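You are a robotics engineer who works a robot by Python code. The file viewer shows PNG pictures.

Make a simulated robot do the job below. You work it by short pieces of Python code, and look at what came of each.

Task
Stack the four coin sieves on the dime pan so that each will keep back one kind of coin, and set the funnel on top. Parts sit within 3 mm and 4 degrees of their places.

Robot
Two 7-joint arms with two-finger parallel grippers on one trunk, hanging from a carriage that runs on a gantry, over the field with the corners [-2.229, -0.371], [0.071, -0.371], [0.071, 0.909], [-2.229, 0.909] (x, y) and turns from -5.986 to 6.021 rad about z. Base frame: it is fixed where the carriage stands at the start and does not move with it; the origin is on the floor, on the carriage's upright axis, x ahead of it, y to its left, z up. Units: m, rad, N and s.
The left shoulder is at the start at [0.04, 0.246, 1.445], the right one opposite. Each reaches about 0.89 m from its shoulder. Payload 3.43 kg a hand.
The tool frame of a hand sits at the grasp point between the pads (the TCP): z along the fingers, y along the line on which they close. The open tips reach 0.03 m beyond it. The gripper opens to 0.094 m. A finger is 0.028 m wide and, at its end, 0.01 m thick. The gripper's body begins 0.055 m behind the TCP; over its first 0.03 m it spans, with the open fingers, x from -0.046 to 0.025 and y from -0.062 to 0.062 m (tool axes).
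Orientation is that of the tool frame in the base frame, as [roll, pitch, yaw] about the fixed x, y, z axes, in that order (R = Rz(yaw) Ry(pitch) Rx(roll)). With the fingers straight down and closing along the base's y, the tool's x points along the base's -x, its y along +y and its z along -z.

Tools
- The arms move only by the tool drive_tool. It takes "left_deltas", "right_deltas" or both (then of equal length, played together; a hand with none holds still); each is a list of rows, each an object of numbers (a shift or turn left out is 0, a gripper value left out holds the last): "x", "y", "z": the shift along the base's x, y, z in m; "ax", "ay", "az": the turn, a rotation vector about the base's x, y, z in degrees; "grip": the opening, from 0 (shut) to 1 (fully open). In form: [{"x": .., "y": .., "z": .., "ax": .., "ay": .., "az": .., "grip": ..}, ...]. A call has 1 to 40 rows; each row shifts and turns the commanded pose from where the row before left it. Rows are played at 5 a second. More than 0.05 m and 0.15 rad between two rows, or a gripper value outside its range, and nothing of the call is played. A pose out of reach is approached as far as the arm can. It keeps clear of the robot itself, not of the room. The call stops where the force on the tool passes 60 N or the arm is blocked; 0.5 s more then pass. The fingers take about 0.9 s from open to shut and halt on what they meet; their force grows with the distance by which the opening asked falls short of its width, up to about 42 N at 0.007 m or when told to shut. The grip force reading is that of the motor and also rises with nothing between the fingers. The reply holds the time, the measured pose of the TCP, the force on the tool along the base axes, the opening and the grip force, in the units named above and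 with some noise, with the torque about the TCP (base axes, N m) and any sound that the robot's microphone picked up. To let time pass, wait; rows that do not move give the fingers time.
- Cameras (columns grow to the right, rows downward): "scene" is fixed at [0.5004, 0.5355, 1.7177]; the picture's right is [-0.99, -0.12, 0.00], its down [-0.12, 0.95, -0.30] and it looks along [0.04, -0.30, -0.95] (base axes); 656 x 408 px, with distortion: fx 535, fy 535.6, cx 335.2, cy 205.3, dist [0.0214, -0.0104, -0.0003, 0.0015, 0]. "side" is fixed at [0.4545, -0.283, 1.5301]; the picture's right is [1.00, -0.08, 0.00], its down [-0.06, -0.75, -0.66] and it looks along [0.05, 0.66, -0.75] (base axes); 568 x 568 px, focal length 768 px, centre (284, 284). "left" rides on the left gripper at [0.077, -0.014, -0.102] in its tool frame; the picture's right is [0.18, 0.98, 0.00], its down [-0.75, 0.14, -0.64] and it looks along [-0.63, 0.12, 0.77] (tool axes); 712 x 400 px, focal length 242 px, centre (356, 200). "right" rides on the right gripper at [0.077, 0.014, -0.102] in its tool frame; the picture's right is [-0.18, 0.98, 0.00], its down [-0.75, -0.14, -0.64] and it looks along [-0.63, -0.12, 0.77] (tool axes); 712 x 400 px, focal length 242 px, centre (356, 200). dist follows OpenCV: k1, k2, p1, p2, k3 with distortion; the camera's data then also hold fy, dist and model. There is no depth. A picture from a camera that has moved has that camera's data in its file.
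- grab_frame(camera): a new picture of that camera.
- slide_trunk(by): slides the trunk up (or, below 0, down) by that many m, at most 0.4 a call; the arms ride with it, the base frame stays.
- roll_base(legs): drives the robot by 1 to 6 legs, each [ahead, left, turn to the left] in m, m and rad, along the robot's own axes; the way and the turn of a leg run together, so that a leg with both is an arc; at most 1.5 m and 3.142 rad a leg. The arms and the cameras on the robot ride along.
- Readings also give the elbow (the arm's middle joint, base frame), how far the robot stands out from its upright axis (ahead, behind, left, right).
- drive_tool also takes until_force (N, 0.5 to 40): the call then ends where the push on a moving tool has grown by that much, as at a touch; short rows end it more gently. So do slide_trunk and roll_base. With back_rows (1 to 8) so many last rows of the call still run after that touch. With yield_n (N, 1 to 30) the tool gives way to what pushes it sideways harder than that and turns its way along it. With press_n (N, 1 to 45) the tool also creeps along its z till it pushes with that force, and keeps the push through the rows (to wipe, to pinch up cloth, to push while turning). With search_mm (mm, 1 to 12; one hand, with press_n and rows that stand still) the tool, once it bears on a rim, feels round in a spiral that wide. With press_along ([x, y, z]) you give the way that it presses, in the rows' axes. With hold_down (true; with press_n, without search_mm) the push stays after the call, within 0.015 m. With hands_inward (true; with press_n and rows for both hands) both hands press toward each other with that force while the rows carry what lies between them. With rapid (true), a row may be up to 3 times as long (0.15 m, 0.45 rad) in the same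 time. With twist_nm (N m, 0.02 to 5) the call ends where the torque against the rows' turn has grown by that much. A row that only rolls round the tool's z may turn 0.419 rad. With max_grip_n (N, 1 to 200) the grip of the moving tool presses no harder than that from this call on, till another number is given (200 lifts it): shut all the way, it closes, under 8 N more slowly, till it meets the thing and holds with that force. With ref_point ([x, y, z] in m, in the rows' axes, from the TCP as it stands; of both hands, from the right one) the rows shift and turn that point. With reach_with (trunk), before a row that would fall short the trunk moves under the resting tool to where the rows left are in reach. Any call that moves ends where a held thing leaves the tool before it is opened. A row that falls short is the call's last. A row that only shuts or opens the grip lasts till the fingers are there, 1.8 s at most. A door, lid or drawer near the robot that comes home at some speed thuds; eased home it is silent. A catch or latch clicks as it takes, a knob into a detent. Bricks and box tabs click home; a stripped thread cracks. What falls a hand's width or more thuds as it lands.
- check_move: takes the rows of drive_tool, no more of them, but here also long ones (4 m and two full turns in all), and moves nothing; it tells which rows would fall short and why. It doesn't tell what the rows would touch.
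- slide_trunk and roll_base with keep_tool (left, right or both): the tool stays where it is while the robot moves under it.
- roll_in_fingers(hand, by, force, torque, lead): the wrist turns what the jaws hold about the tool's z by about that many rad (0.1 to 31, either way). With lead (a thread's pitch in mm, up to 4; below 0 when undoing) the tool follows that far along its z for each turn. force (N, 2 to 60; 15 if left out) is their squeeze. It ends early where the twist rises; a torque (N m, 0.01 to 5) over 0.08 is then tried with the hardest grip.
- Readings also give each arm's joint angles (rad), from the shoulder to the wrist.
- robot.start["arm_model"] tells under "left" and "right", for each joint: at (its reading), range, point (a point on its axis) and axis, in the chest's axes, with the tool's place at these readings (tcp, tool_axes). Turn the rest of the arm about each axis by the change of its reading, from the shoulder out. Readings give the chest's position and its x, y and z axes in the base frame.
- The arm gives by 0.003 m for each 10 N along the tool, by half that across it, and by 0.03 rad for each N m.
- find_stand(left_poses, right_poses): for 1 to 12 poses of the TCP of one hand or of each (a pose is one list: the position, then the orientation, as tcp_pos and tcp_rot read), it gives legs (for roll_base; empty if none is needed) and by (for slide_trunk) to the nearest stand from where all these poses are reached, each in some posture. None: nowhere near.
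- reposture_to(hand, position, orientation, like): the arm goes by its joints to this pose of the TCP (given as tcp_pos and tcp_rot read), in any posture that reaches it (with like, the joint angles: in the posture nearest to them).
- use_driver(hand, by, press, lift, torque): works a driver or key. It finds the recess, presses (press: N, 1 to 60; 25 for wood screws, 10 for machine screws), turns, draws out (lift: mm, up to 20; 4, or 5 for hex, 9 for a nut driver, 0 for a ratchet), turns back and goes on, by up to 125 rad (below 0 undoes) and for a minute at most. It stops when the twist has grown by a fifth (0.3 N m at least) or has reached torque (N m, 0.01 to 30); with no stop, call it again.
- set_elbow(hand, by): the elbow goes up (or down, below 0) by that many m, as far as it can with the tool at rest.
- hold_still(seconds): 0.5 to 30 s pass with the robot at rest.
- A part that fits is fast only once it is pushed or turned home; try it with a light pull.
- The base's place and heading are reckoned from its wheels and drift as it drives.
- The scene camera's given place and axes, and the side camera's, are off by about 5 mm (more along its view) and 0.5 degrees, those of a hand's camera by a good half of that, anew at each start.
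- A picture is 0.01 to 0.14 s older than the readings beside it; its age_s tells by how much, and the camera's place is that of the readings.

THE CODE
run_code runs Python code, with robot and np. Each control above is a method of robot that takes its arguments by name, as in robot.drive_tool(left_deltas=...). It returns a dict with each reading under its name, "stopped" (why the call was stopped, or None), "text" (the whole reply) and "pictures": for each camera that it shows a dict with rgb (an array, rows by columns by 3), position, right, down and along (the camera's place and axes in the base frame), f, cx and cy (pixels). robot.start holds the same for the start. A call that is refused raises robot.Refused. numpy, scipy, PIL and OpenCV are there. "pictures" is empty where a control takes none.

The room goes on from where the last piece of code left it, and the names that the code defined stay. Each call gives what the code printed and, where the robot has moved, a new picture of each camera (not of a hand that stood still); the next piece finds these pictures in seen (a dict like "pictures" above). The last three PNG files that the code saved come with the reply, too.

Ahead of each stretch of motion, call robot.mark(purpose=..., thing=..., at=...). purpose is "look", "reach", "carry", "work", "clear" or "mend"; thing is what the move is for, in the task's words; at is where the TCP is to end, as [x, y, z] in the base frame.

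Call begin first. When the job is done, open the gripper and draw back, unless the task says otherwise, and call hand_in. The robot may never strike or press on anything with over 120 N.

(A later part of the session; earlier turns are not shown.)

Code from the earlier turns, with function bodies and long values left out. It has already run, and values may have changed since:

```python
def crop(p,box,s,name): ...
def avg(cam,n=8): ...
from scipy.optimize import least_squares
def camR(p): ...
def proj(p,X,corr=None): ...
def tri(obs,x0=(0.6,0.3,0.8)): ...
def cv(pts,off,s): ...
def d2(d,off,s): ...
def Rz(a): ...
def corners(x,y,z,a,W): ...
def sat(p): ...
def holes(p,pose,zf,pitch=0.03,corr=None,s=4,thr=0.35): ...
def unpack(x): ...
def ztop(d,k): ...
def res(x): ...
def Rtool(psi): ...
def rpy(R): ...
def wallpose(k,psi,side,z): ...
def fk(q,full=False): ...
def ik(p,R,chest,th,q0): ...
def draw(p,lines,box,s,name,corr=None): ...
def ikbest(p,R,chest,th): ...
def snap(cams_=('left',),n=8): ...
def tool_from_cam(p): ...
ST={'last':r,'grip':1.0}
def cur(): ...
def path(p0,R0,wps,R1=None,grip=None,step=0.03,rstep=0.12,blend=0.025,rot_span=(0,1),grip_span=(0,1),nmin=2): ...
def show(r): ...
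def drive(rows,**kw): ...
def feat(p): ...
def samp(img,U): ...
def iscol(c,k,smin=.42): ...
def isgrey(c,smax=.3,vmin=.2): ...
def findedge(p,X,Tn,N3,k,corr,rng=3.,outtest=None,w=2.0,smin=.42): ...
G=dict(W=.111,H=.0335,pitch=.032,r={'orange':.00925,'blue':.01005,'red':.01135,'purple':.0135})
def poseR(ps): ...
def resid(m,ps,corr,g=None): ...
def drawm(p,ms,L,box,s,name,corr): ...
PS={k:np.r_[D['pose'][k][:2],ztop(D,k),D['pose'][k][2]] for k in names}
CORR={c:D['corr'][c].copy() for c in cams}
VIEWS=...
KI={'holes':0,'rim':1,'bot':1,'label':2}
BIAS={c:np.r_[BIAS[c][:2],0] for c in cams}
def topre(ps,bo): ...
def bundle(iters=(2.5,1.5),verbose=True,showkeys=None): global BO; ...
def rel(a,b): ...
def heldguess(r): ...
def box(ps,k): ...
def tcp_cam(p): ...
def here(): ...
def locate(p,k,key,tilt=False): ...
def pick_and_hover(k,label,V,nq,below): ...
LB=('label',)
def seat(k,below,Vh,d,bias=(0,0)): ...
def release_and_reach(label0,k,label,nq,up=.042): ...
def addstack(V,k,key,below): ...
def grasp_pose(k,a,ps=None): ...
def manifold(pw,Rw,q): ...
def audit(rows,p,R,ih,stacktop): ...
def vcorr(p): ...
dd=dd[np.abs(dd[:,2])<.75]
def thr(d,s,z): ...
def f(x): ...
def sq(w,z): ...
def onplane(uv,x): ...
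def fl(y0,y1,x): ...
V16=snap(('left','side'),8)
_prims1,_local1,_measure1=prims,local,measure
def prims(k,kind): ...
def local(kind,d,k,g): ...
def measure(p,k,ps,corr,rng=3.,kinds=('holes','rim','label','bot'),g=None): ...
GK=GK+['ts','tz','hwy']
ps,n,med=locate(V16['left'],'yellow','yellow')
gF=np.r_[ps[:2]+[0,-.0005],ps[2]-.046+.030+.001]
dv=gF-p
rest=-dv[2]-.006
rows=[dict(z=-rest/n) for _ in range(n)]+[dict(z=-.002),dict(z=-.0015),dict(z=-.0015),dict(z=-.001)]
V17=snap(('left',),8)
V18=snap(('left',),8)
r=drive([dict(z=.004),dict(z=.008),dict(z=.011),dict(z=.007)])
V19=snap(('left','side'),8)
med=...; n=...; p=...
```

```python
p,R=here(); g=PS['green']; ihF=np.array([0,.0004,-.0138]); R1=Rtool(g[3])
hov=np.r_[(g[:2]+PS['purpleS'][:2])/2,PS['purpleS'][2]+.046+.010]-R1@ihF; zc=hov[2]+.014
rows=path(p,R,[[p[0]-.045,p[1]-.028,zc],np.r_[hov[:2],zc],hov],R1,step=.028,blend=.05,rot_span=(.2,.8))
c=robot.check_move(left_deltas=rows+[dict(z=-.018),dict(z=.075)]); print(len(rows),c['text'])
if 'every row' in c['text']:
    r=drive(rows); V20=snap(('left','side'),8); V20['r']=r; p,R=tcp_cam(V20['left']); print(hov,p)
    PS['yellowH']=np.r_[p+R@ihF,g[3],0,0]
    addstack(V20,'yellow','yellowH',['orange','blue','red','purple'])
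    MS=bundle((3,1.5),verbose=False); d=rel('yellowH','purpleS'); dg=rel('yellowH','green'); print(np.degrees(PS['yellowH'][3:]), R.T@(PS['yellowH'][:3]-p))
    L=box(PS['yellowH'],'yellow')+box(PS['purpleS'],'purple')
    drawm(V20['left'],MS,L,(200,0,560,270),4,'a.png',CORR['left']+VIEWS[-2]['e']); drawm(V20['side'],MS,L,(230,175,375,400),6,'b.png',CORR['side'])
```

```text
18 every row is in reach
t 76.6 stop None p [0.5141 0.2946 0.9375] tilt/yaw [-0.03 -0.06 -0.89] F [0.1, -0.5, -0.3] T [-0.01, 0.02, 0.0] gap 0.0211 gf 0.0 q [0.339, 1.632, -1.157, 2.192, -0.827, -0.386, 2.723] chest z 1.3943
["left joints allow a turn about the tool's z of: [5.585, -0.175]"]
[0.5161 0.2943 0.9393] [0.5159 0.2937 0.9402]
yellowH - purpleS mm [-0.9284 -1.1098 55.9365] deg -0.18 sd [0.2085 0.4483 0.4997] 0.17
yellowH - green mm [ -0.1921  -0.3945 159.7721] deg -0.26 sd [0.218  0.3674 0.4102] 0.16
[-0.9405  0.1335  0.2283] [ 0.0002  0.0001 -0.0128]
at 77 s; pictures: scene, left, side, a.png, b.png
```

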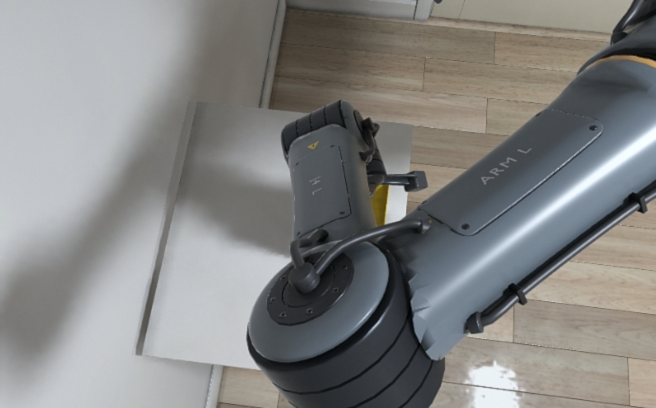

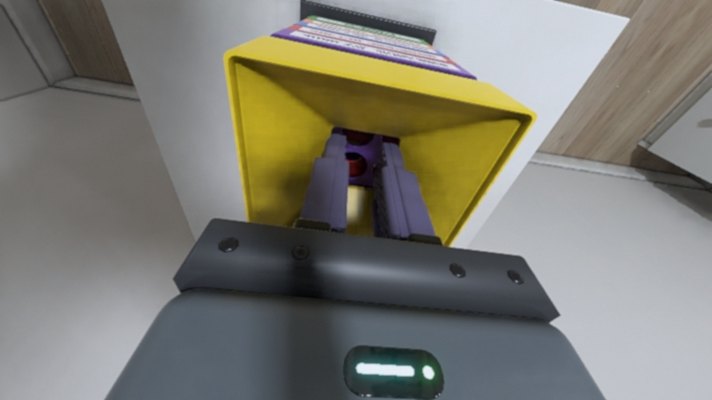

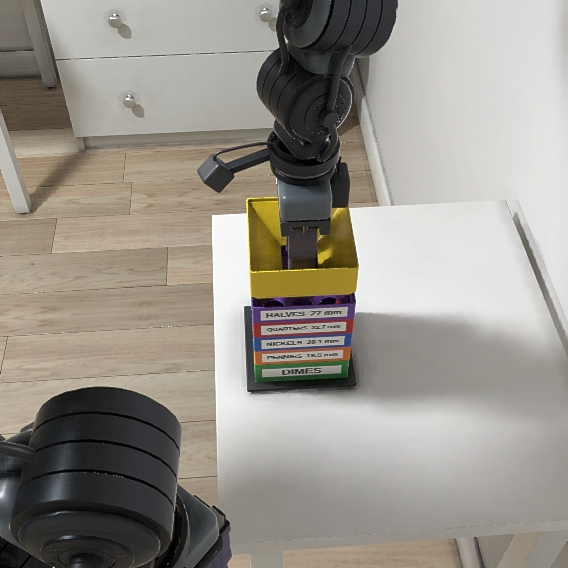

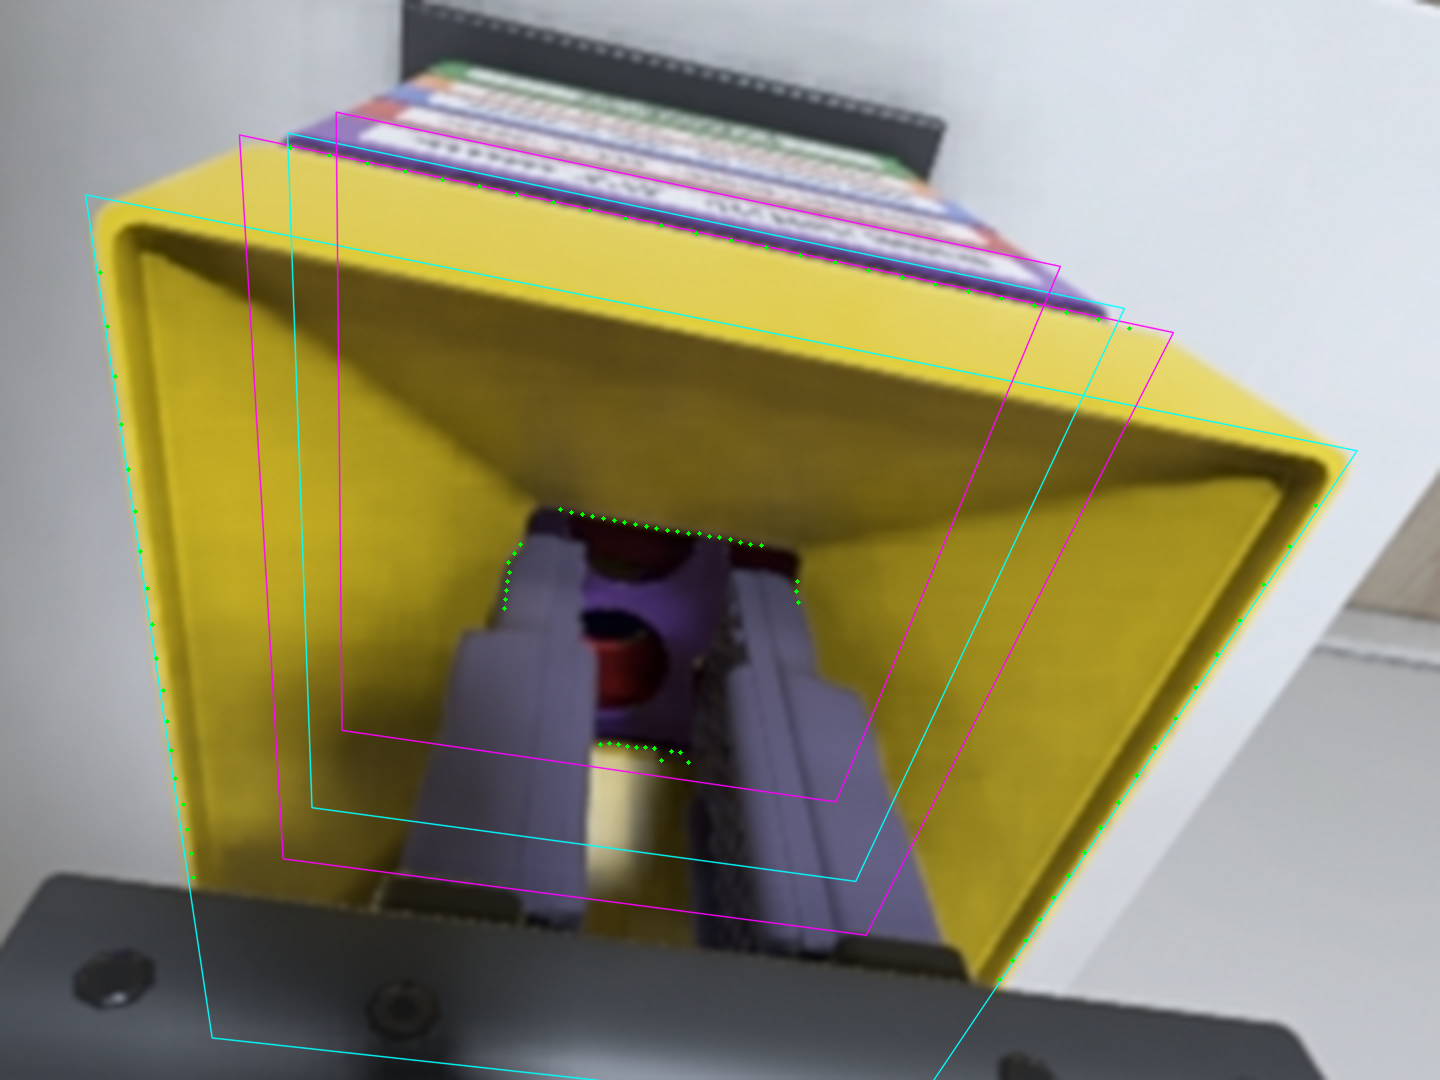

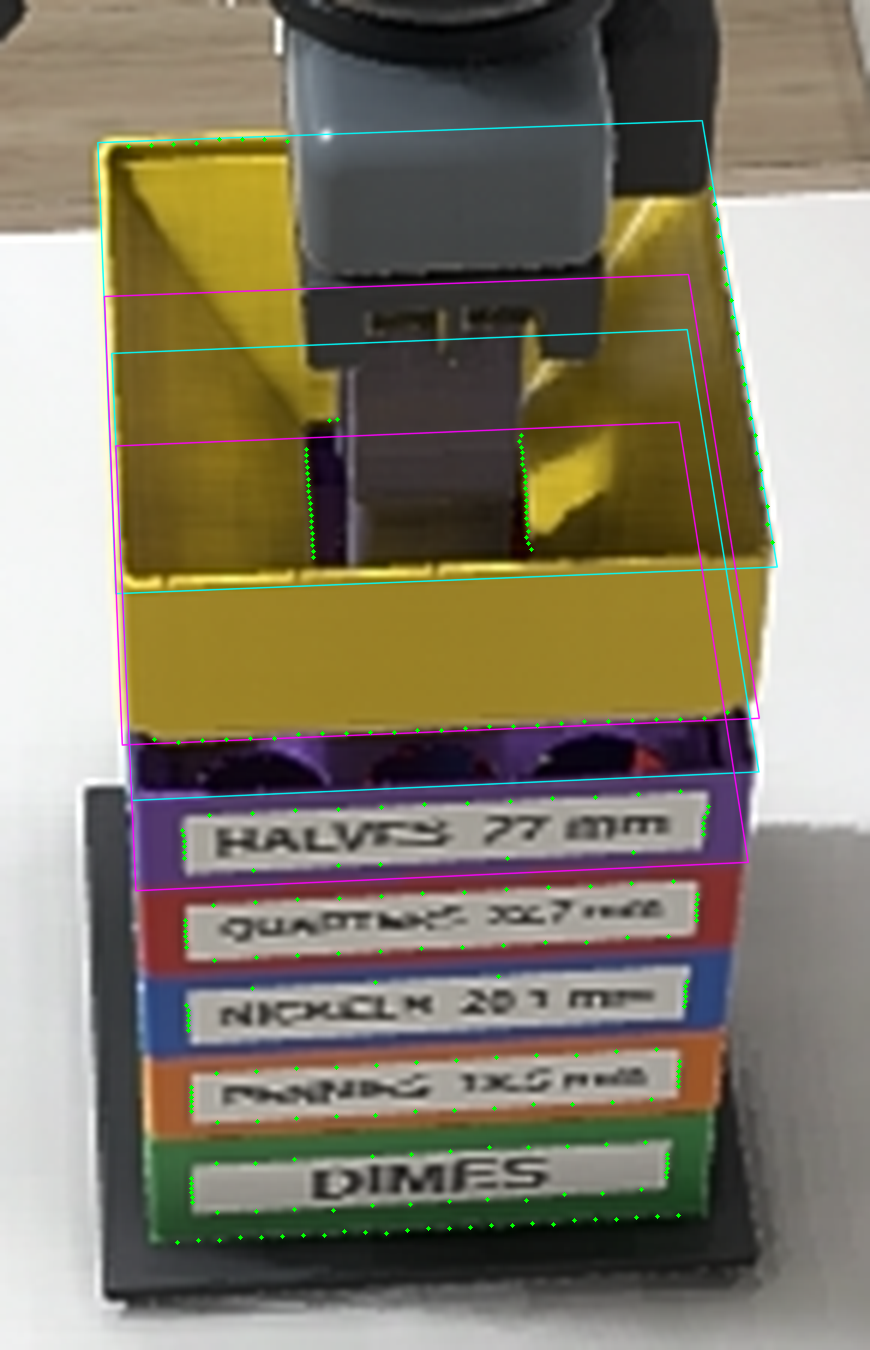

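```python
V21=seat('yellow','purpleS',V20,np.array([-.0003,-.0002,.0267+.017,0.]))
addstack(V21,'yellow','yellowS',['orange','blue','red','purple'])
MS=bundle((2.5,1.5),verbose=False); rel('yellowS','purpleS'); rel('yellowS','green'); print(np.degrees(PS['yellowS'][3:]))
crop(V21['side'],(220,185,400,410),6,'b.png'); crop(V21['left'],(200,0,560,270),4,'a.png')
```

```text
t 79.2 stop stopped in row 11 (left hand): the force on the tool changed by as much as was asked; the commanded pose now lies on the row's line, as far along as the tool got p [0.5179 0.2939 0.9218] tilt/yaw [ 0.03 -0.06 -0.89] F [0.4, 0.5, 0.3] T [0.07, 0.02, 0.05] gap 0.0211 gf 0.0 q [0.321, 1.592, -1.169, 2.145, -0.803, -0.401, 2.695] chest z 1.3943
["left joints allow a turn about the tool's z of: [5.585, -0.175]", "stopped in row 11 (left hand): the force on the tool changed by as much as was asked; the commanded pose now lies on the row's line, as far along as the tool got"]
[ 0.0013  0.0008 -0.0178]
yellowS - purpleS mm [ 0.1235  0.3271 38.5468] deg -0.15 sd [0.2023 0.4409 0.4988] 0.17
yellowS - green mm [  0.8873   1.0362 142.3699] deg -0.23 sd [0.2097 0.358  0.4099] 0.16
[-0.9088 -1.1711  0.0392]
at 79 s; pictures: scene, left, side, b.png, a.png
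```

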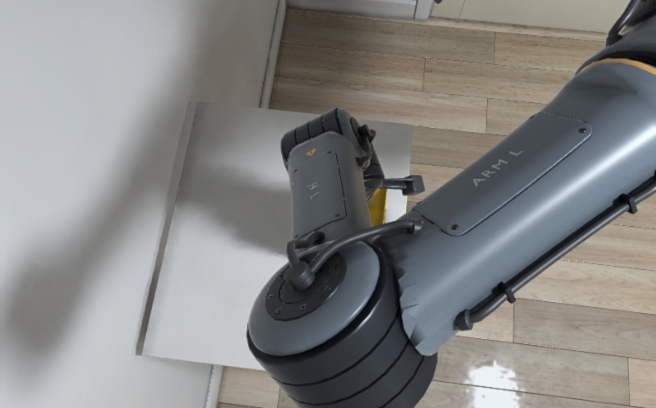

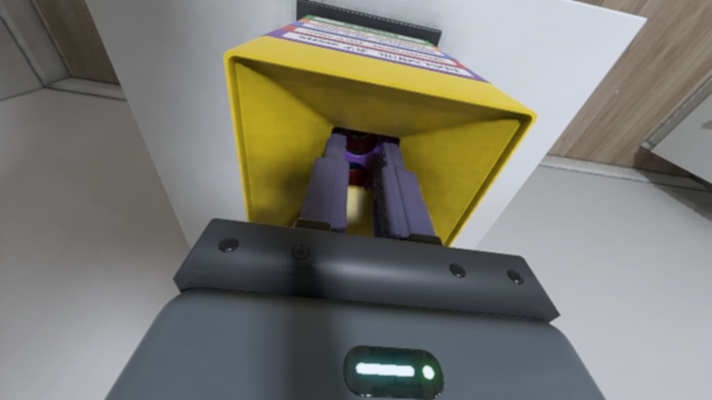

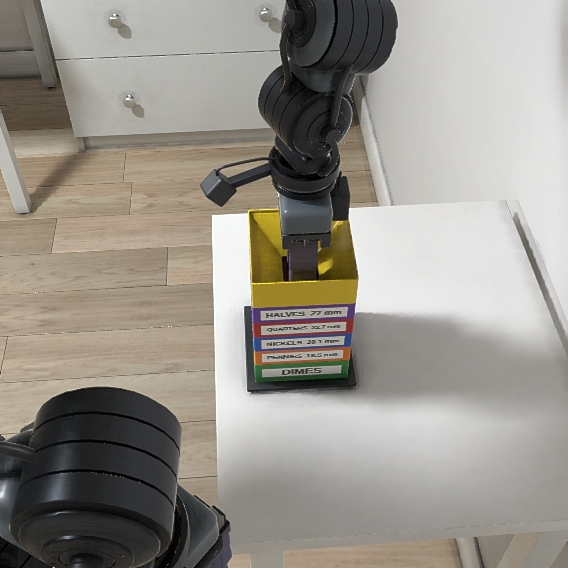

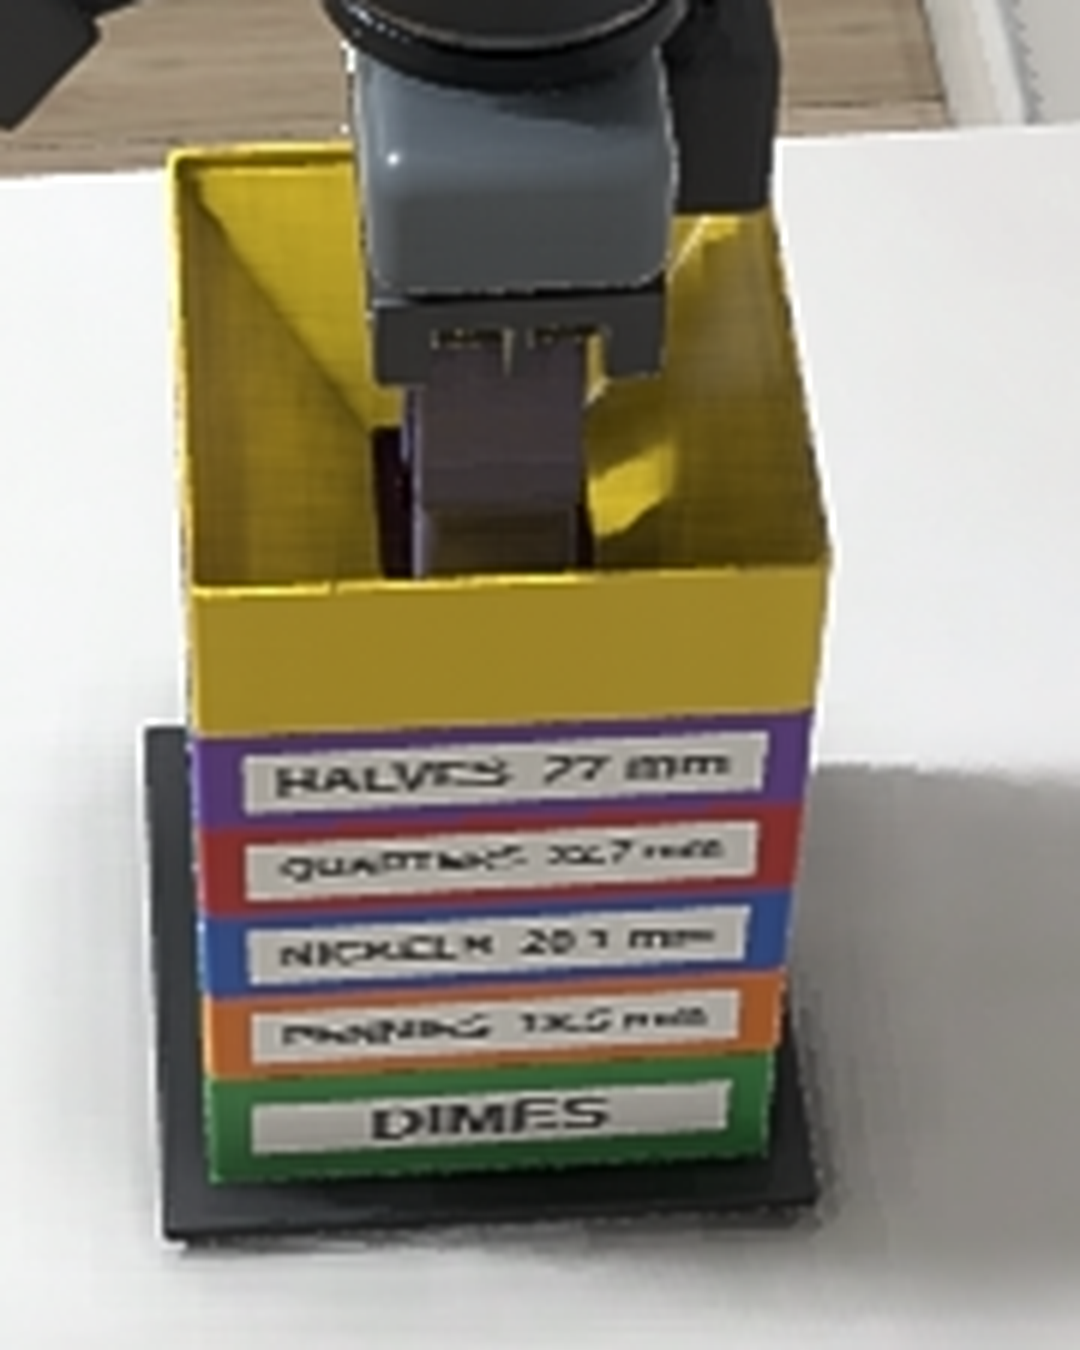

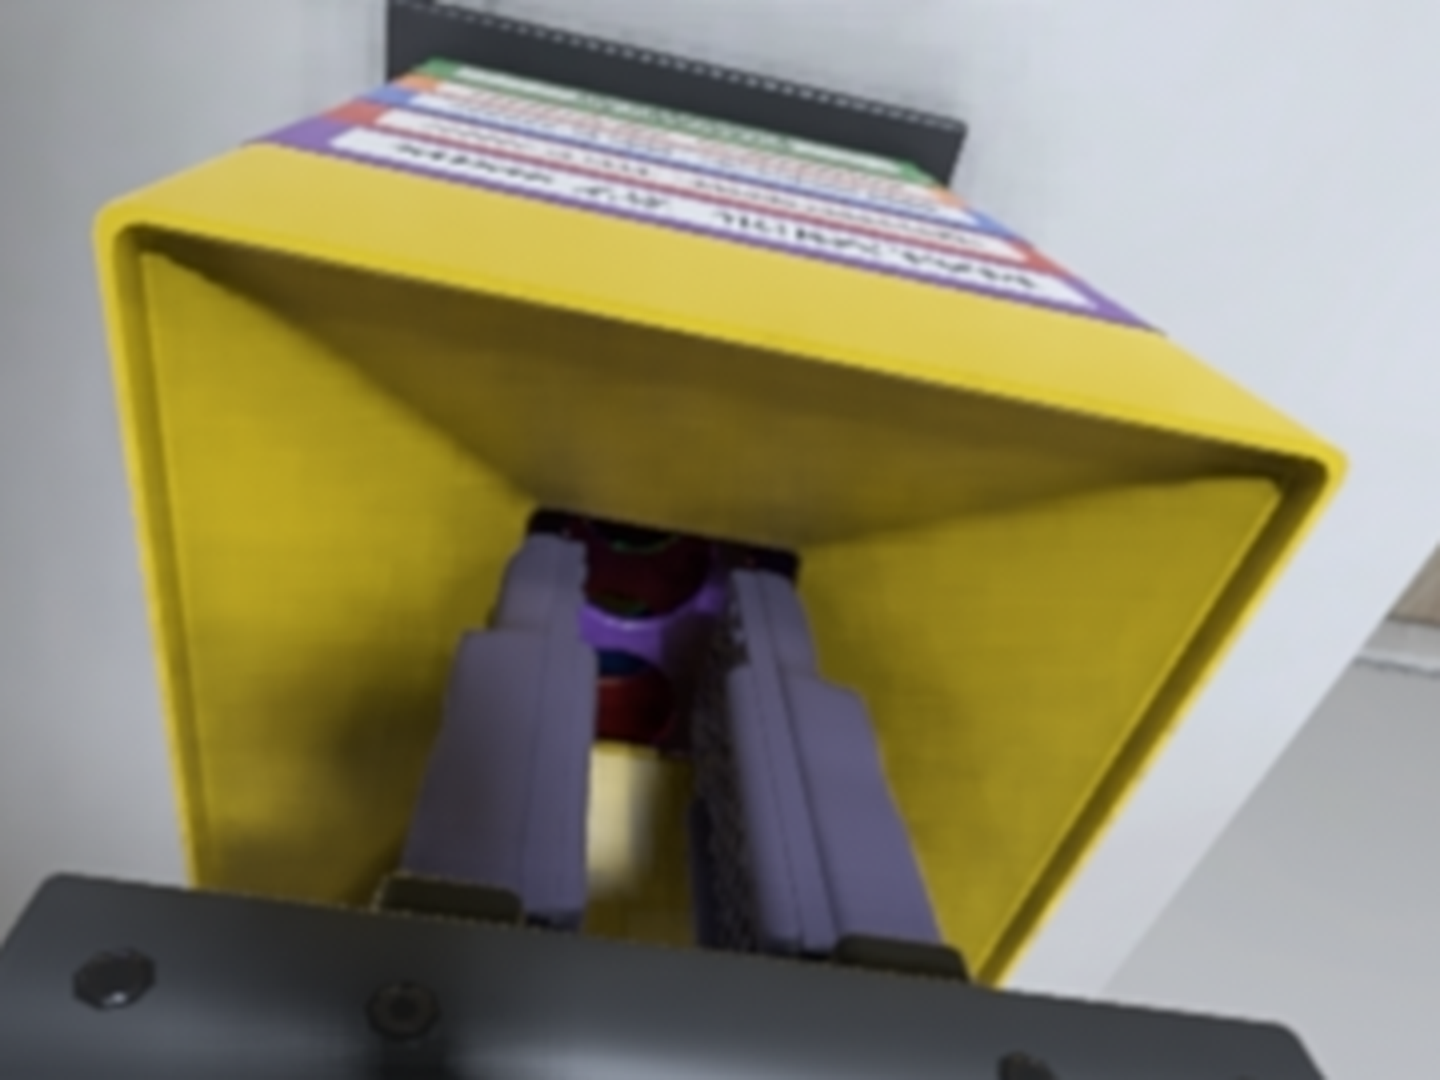

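```python
p,R=here(); end=np.array([.51,.44,1.015])
ST['grip']=.09
rows=path(p,R,[p+[0,0,.092],end],None,grip=1.0,grip_span=(.45,1),step=.028,blend=.025)
c=robot.check_move(left_deltas=rows); print(len(rows),c['text'])
P_=p.copy()
for row in rows: P_=P_+[row['x'],row['y'],row['z']]; print(P_.round(3),row.get('grip'))
if 'every row' in c['text']:
    robot.mark(purpose="clear",thing="funnel",at=end.tolist())
    r=drive([dict(grip=.09)])
    assert r['left_finger_gap']<.012
    r=drive(rows)
    V22=snap(('left','side','scene'),8); V22['r']=r
    crop(V22['side'],(220,185,400,410),6,'b.png'); crop(V22['left'],(40,0,400,270),4,'a.png')
```

```text
11 every row is in reach
[0.517 0.295 0.929] None
[0.517 0.295 0.945] None
[0.517 0.295 0.971] None
[0.517 0.295 0.997] None
[0.516 0.313 1.014] None
[0.515 0.339 1.015] 0.2673903211216644
[0.514 0.365 1.015] 0.4567164179104476
[0.512 0.391 1.015] 0.646042514699231
[0.511 0.417 1.015] 0.8353686114880144
[0.51  0.434 1.015] 0.955100530405822
[0.51  0.44  1.015] 1.0
t 80.4 stop None p [0.5179 0.2939 0.9218] tilt/yaw [ 0.09  0.   -0.89] F [0.4, 0.3, 0.1] T [-0.02, -0.01, -0.01] gap 0.0081 gf 0.0 q [0.321, 1.59, -1.169, 2.145, -0.805, -0.401, 2.697] chest z 1.3943
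["left joints allow a turn about the tool's z of: [5.585, -0.175]"]
t 83.1 stop None p [0.5089 0.4406 1.0127] tilt/yaw [ 0.03 -0.06 -0.89] F [0.6, -0.1, -0.5] T [0.02, -0.01, 0.03] gap 0.0934 gf 0.2 q [0.356, 2.131, -1.466, 2.262, -0.447, -0.099, 2.407] chest z 1.3943
["left joints allow a turn about the tool's z of: [5.585, -0.524]"]
at 83 s; pictures: scene, left, side, b.png, a.png
```

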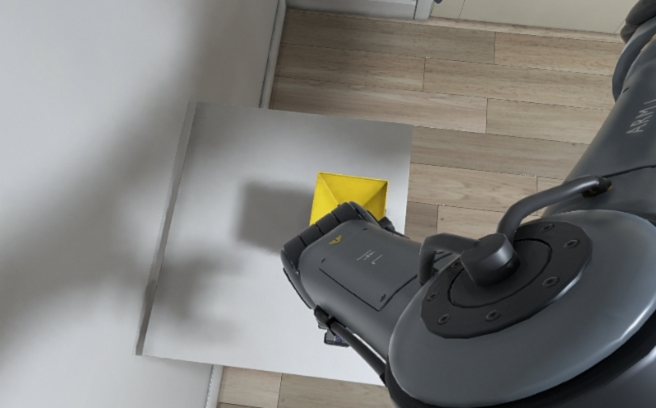

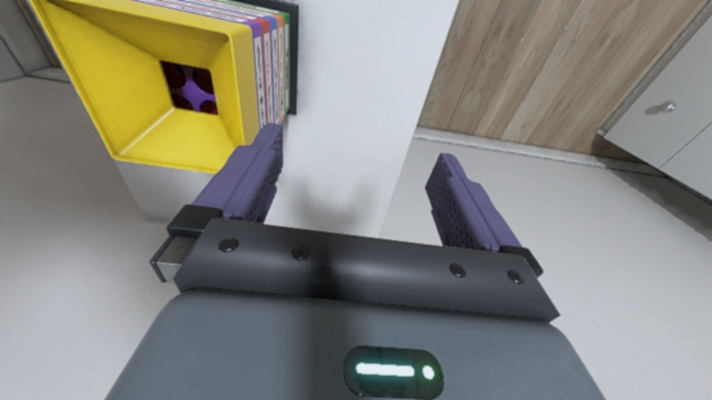

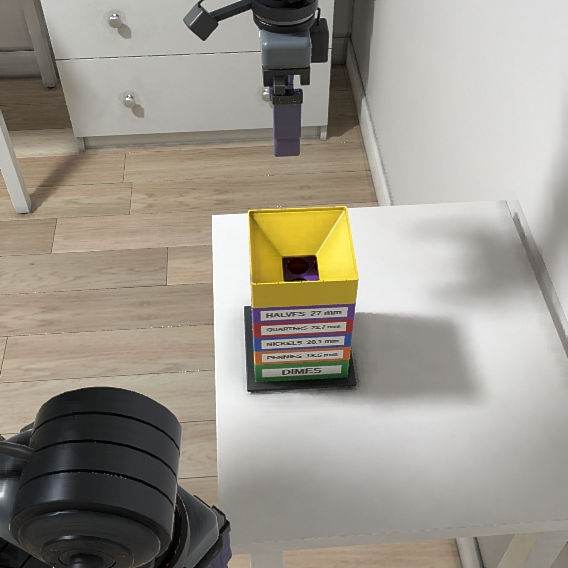

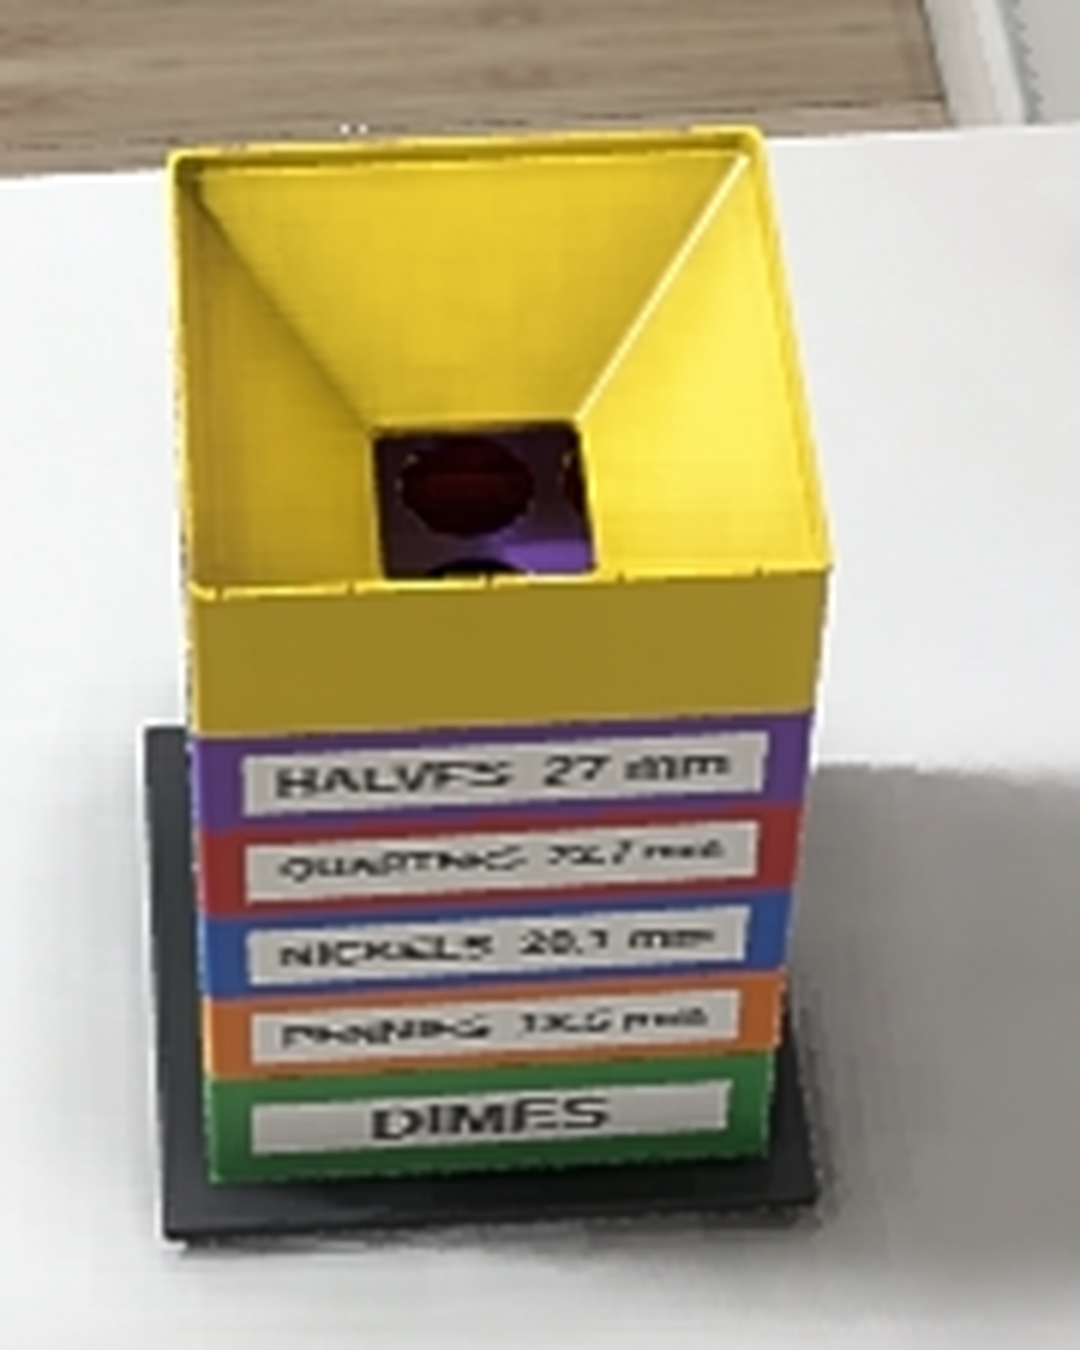

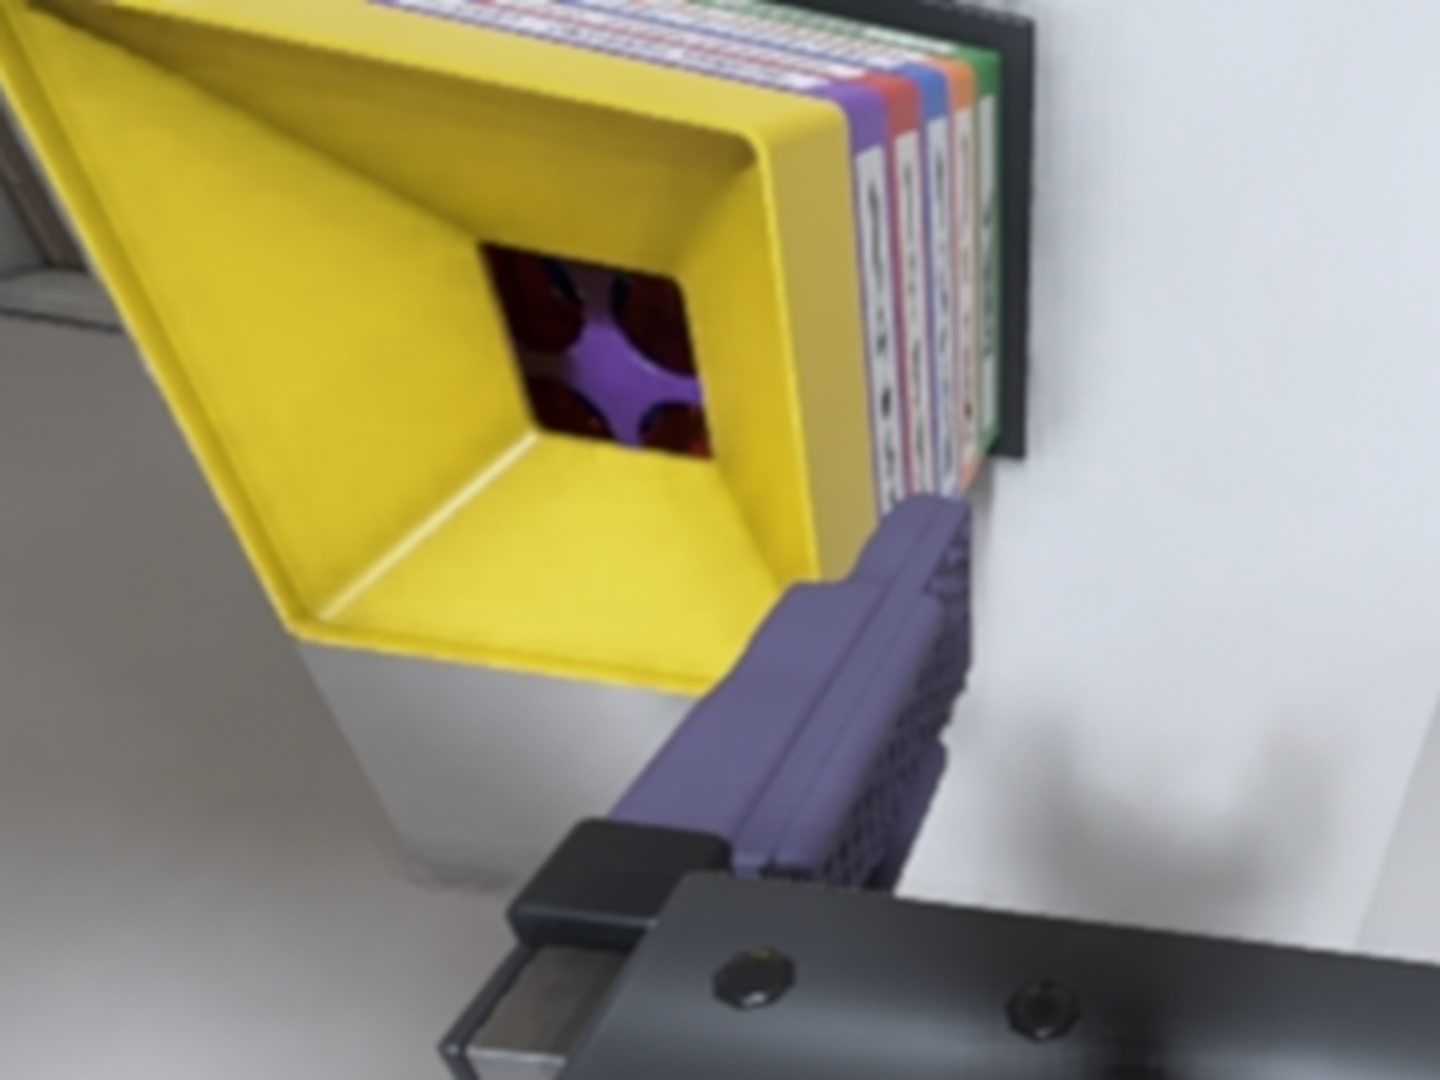

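```python
ks=['orange','blue','red','purple','yellow']
for k in ks: PS[k+'E']=PS[k+'S'][:4].copy()
PS['yellowE']=np.r_[PS['yellowE'],0,0]
kd={'green':('label','bot'),**{k:LB for k in ks[:4]}}
for cam in('left','side'): VIEWS.append(dict(p=V22[cam],m={'green':'green',**{k:k+'E' for k in ks}},kinds=kd,e=np.zeros(6)))
VIEWS.append(dict(p=V22['scene'],m={'yellow':'yellowE'},e=np.zeros(6)))
MS=bundle((2.5,1.5),verbose=False)
for k in ks: rel(k+'E','green')
print('funnel tilt',np.degrees(PS['yellowE'][4:]))
```

```text
orangeE - green mm [ 0.3408  0.8193 25.4751] deg 0.17 sd [0.6679 2.7091 3.7652] 0.52
blueE - green mm [ 0.1539  0.5903 51.497 ] deg 0.23 sd [4.4916 4.694  4.0953] 4.41
redE - green mm [ 0.4601 -0.5058 78.995 ] deg 0.06 sd [0.2964 1.4734 1.9183] 0.39
purpleE - green mm [  0.8305   0.9396 103.1907] deg -0.11 sd [1.2624 2.8022 3.5699] 1.19
yellowE - green mm [  0.8145   0.7832 142.4683] deg -0.38 sd [0.1791 0.2793 0.3395] 0.16
funnel tilt [-1.4219  0.1539]
at 83 s; pictures: none, as the robot has not moved
```

```python
ms=[m for m in MS if m['key']=='yellowE' and m['kind']!='bot']
def ff(x): return np.concatenate([resid(m,x,CORR[m['p']['cam']]+VIEWS[m['vi']]['e'])+BIAS[m['p']['cam']][KI[m['kind']]] for m in ms])
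s=least_squares(ff,PS['yellowE'],loss='soft_l1',f_scale=.4,x_scale=.001); print((s.x[:3]-PS['green'][:3])*1e3,np.degrees(s.x[3:]-[PS['green'][3],0,0]),len(s.fun),np.median(np.abs(s.fun)))
g=PS['green']; L=[(corners(g[0],g[1],g[2]+h,g[3],G['W']),(0,255,255)) for h in (0,.026,.052,.078,.104,.142)]
def edges(p,sides):
    out=[]
    for h in (0,.026,.052,.078,.104):
        c=corners(g[0],g[1],g[2]+h,g[3],G['W']); out+=[(c[[i,j]],(0,255,255)) for i,j in sides]
    return out+[L[-1]]
draw(V22['side'],edges(V22['side'],[(2,3)]),(235,195,375,400),6.5,'b.png',CORR['side'])
draw(V22['left'],edges(V22['left'],[(0,1),(3,0)]),(20,0,320,190),5,'a.png',CORR['left']+VIEWS[-3]['e'])
```

```text
[  0.8454   0.5794 142.4147] [-0.3326 -1.174   0.2515] 319 0.23562122959430212
at 83 s; pictures: b.png, a.png
```

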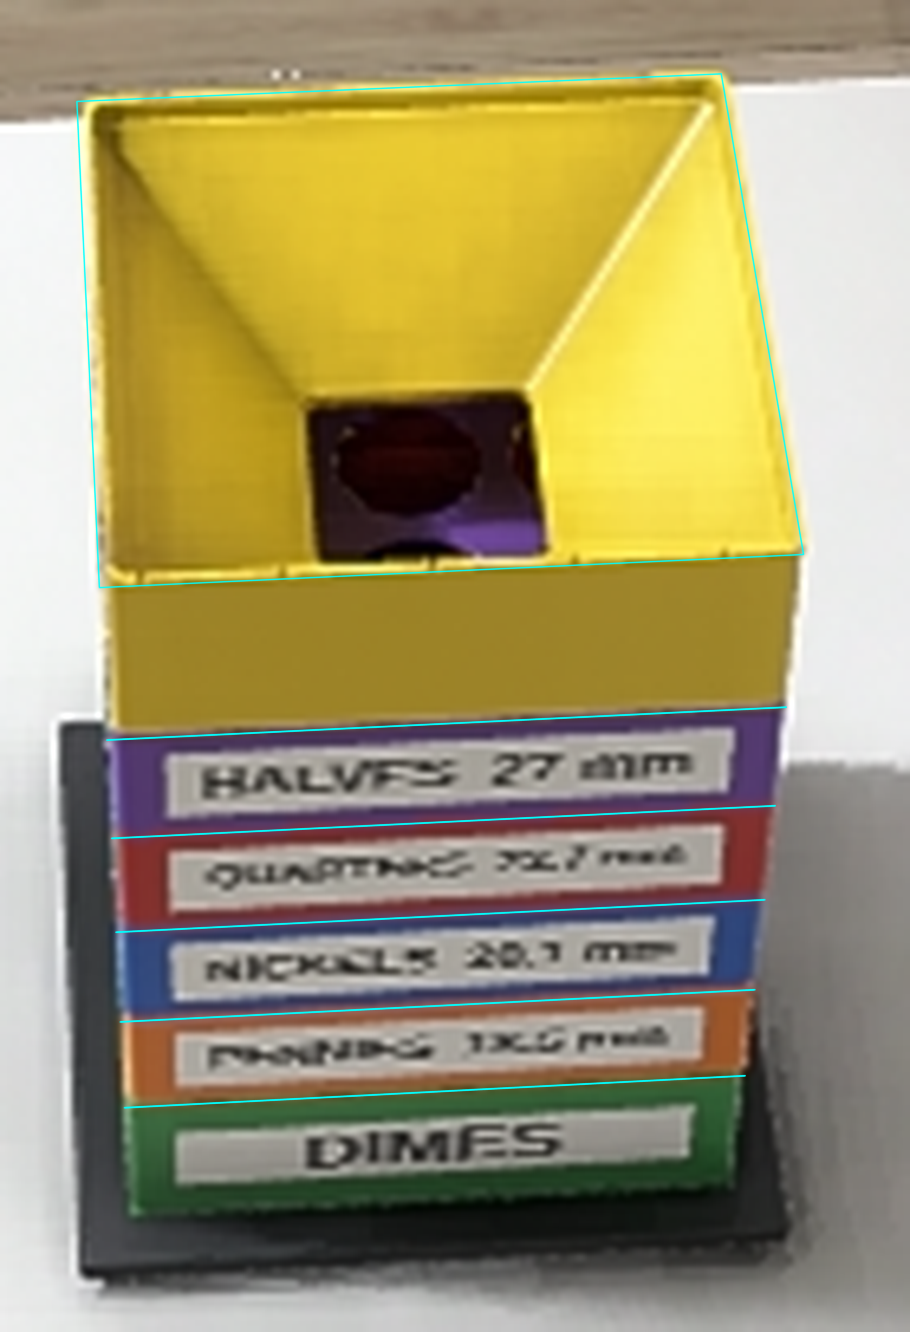

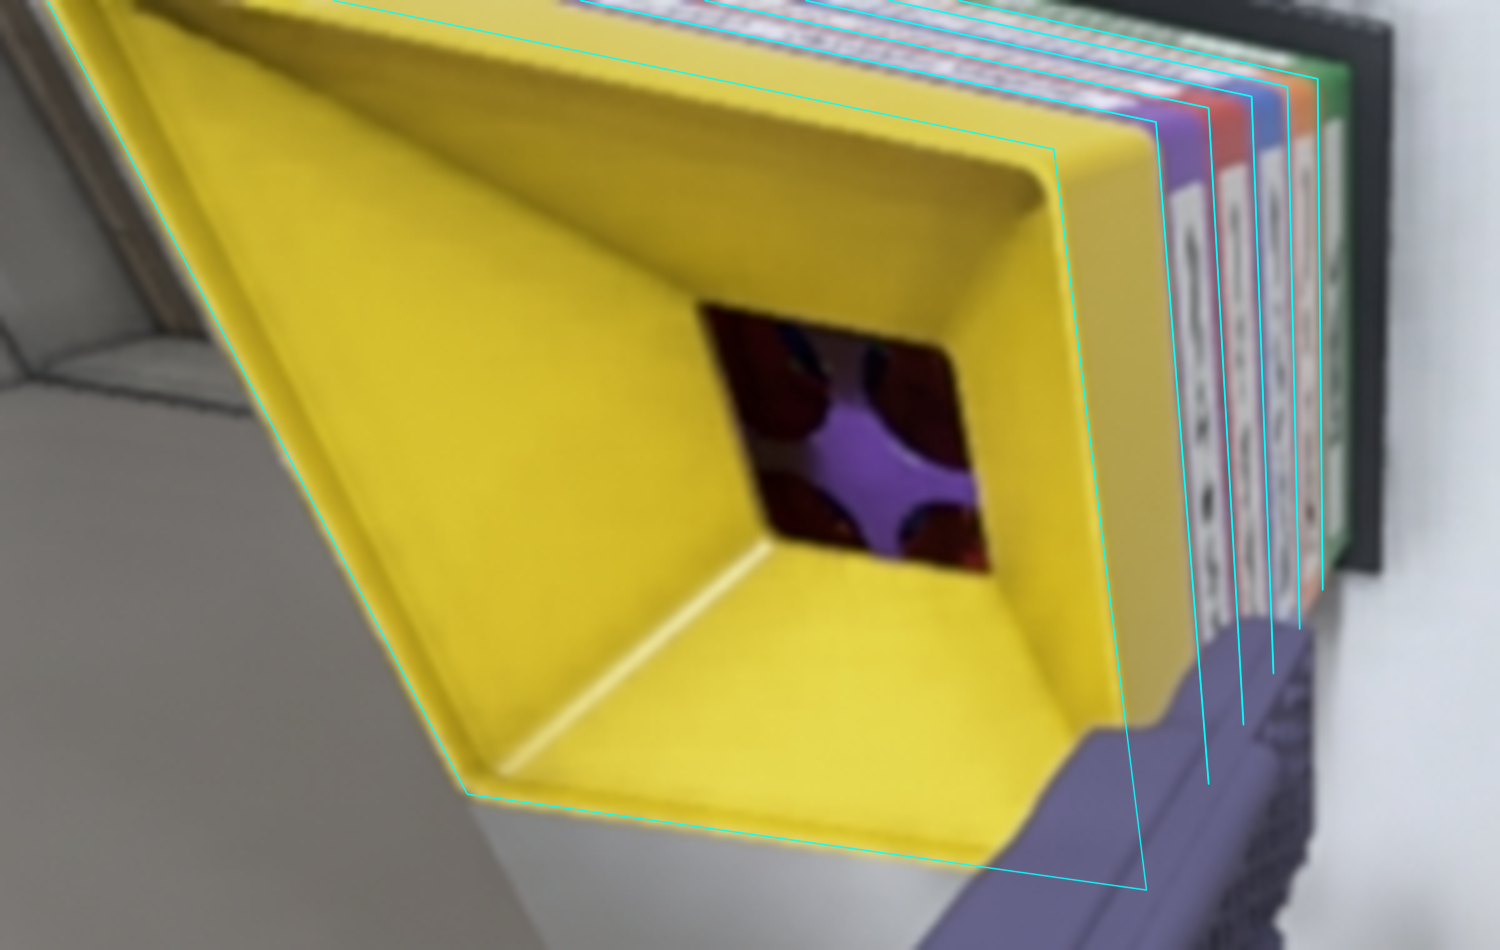

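Request:
hand_in()

```text
Handed in.
```

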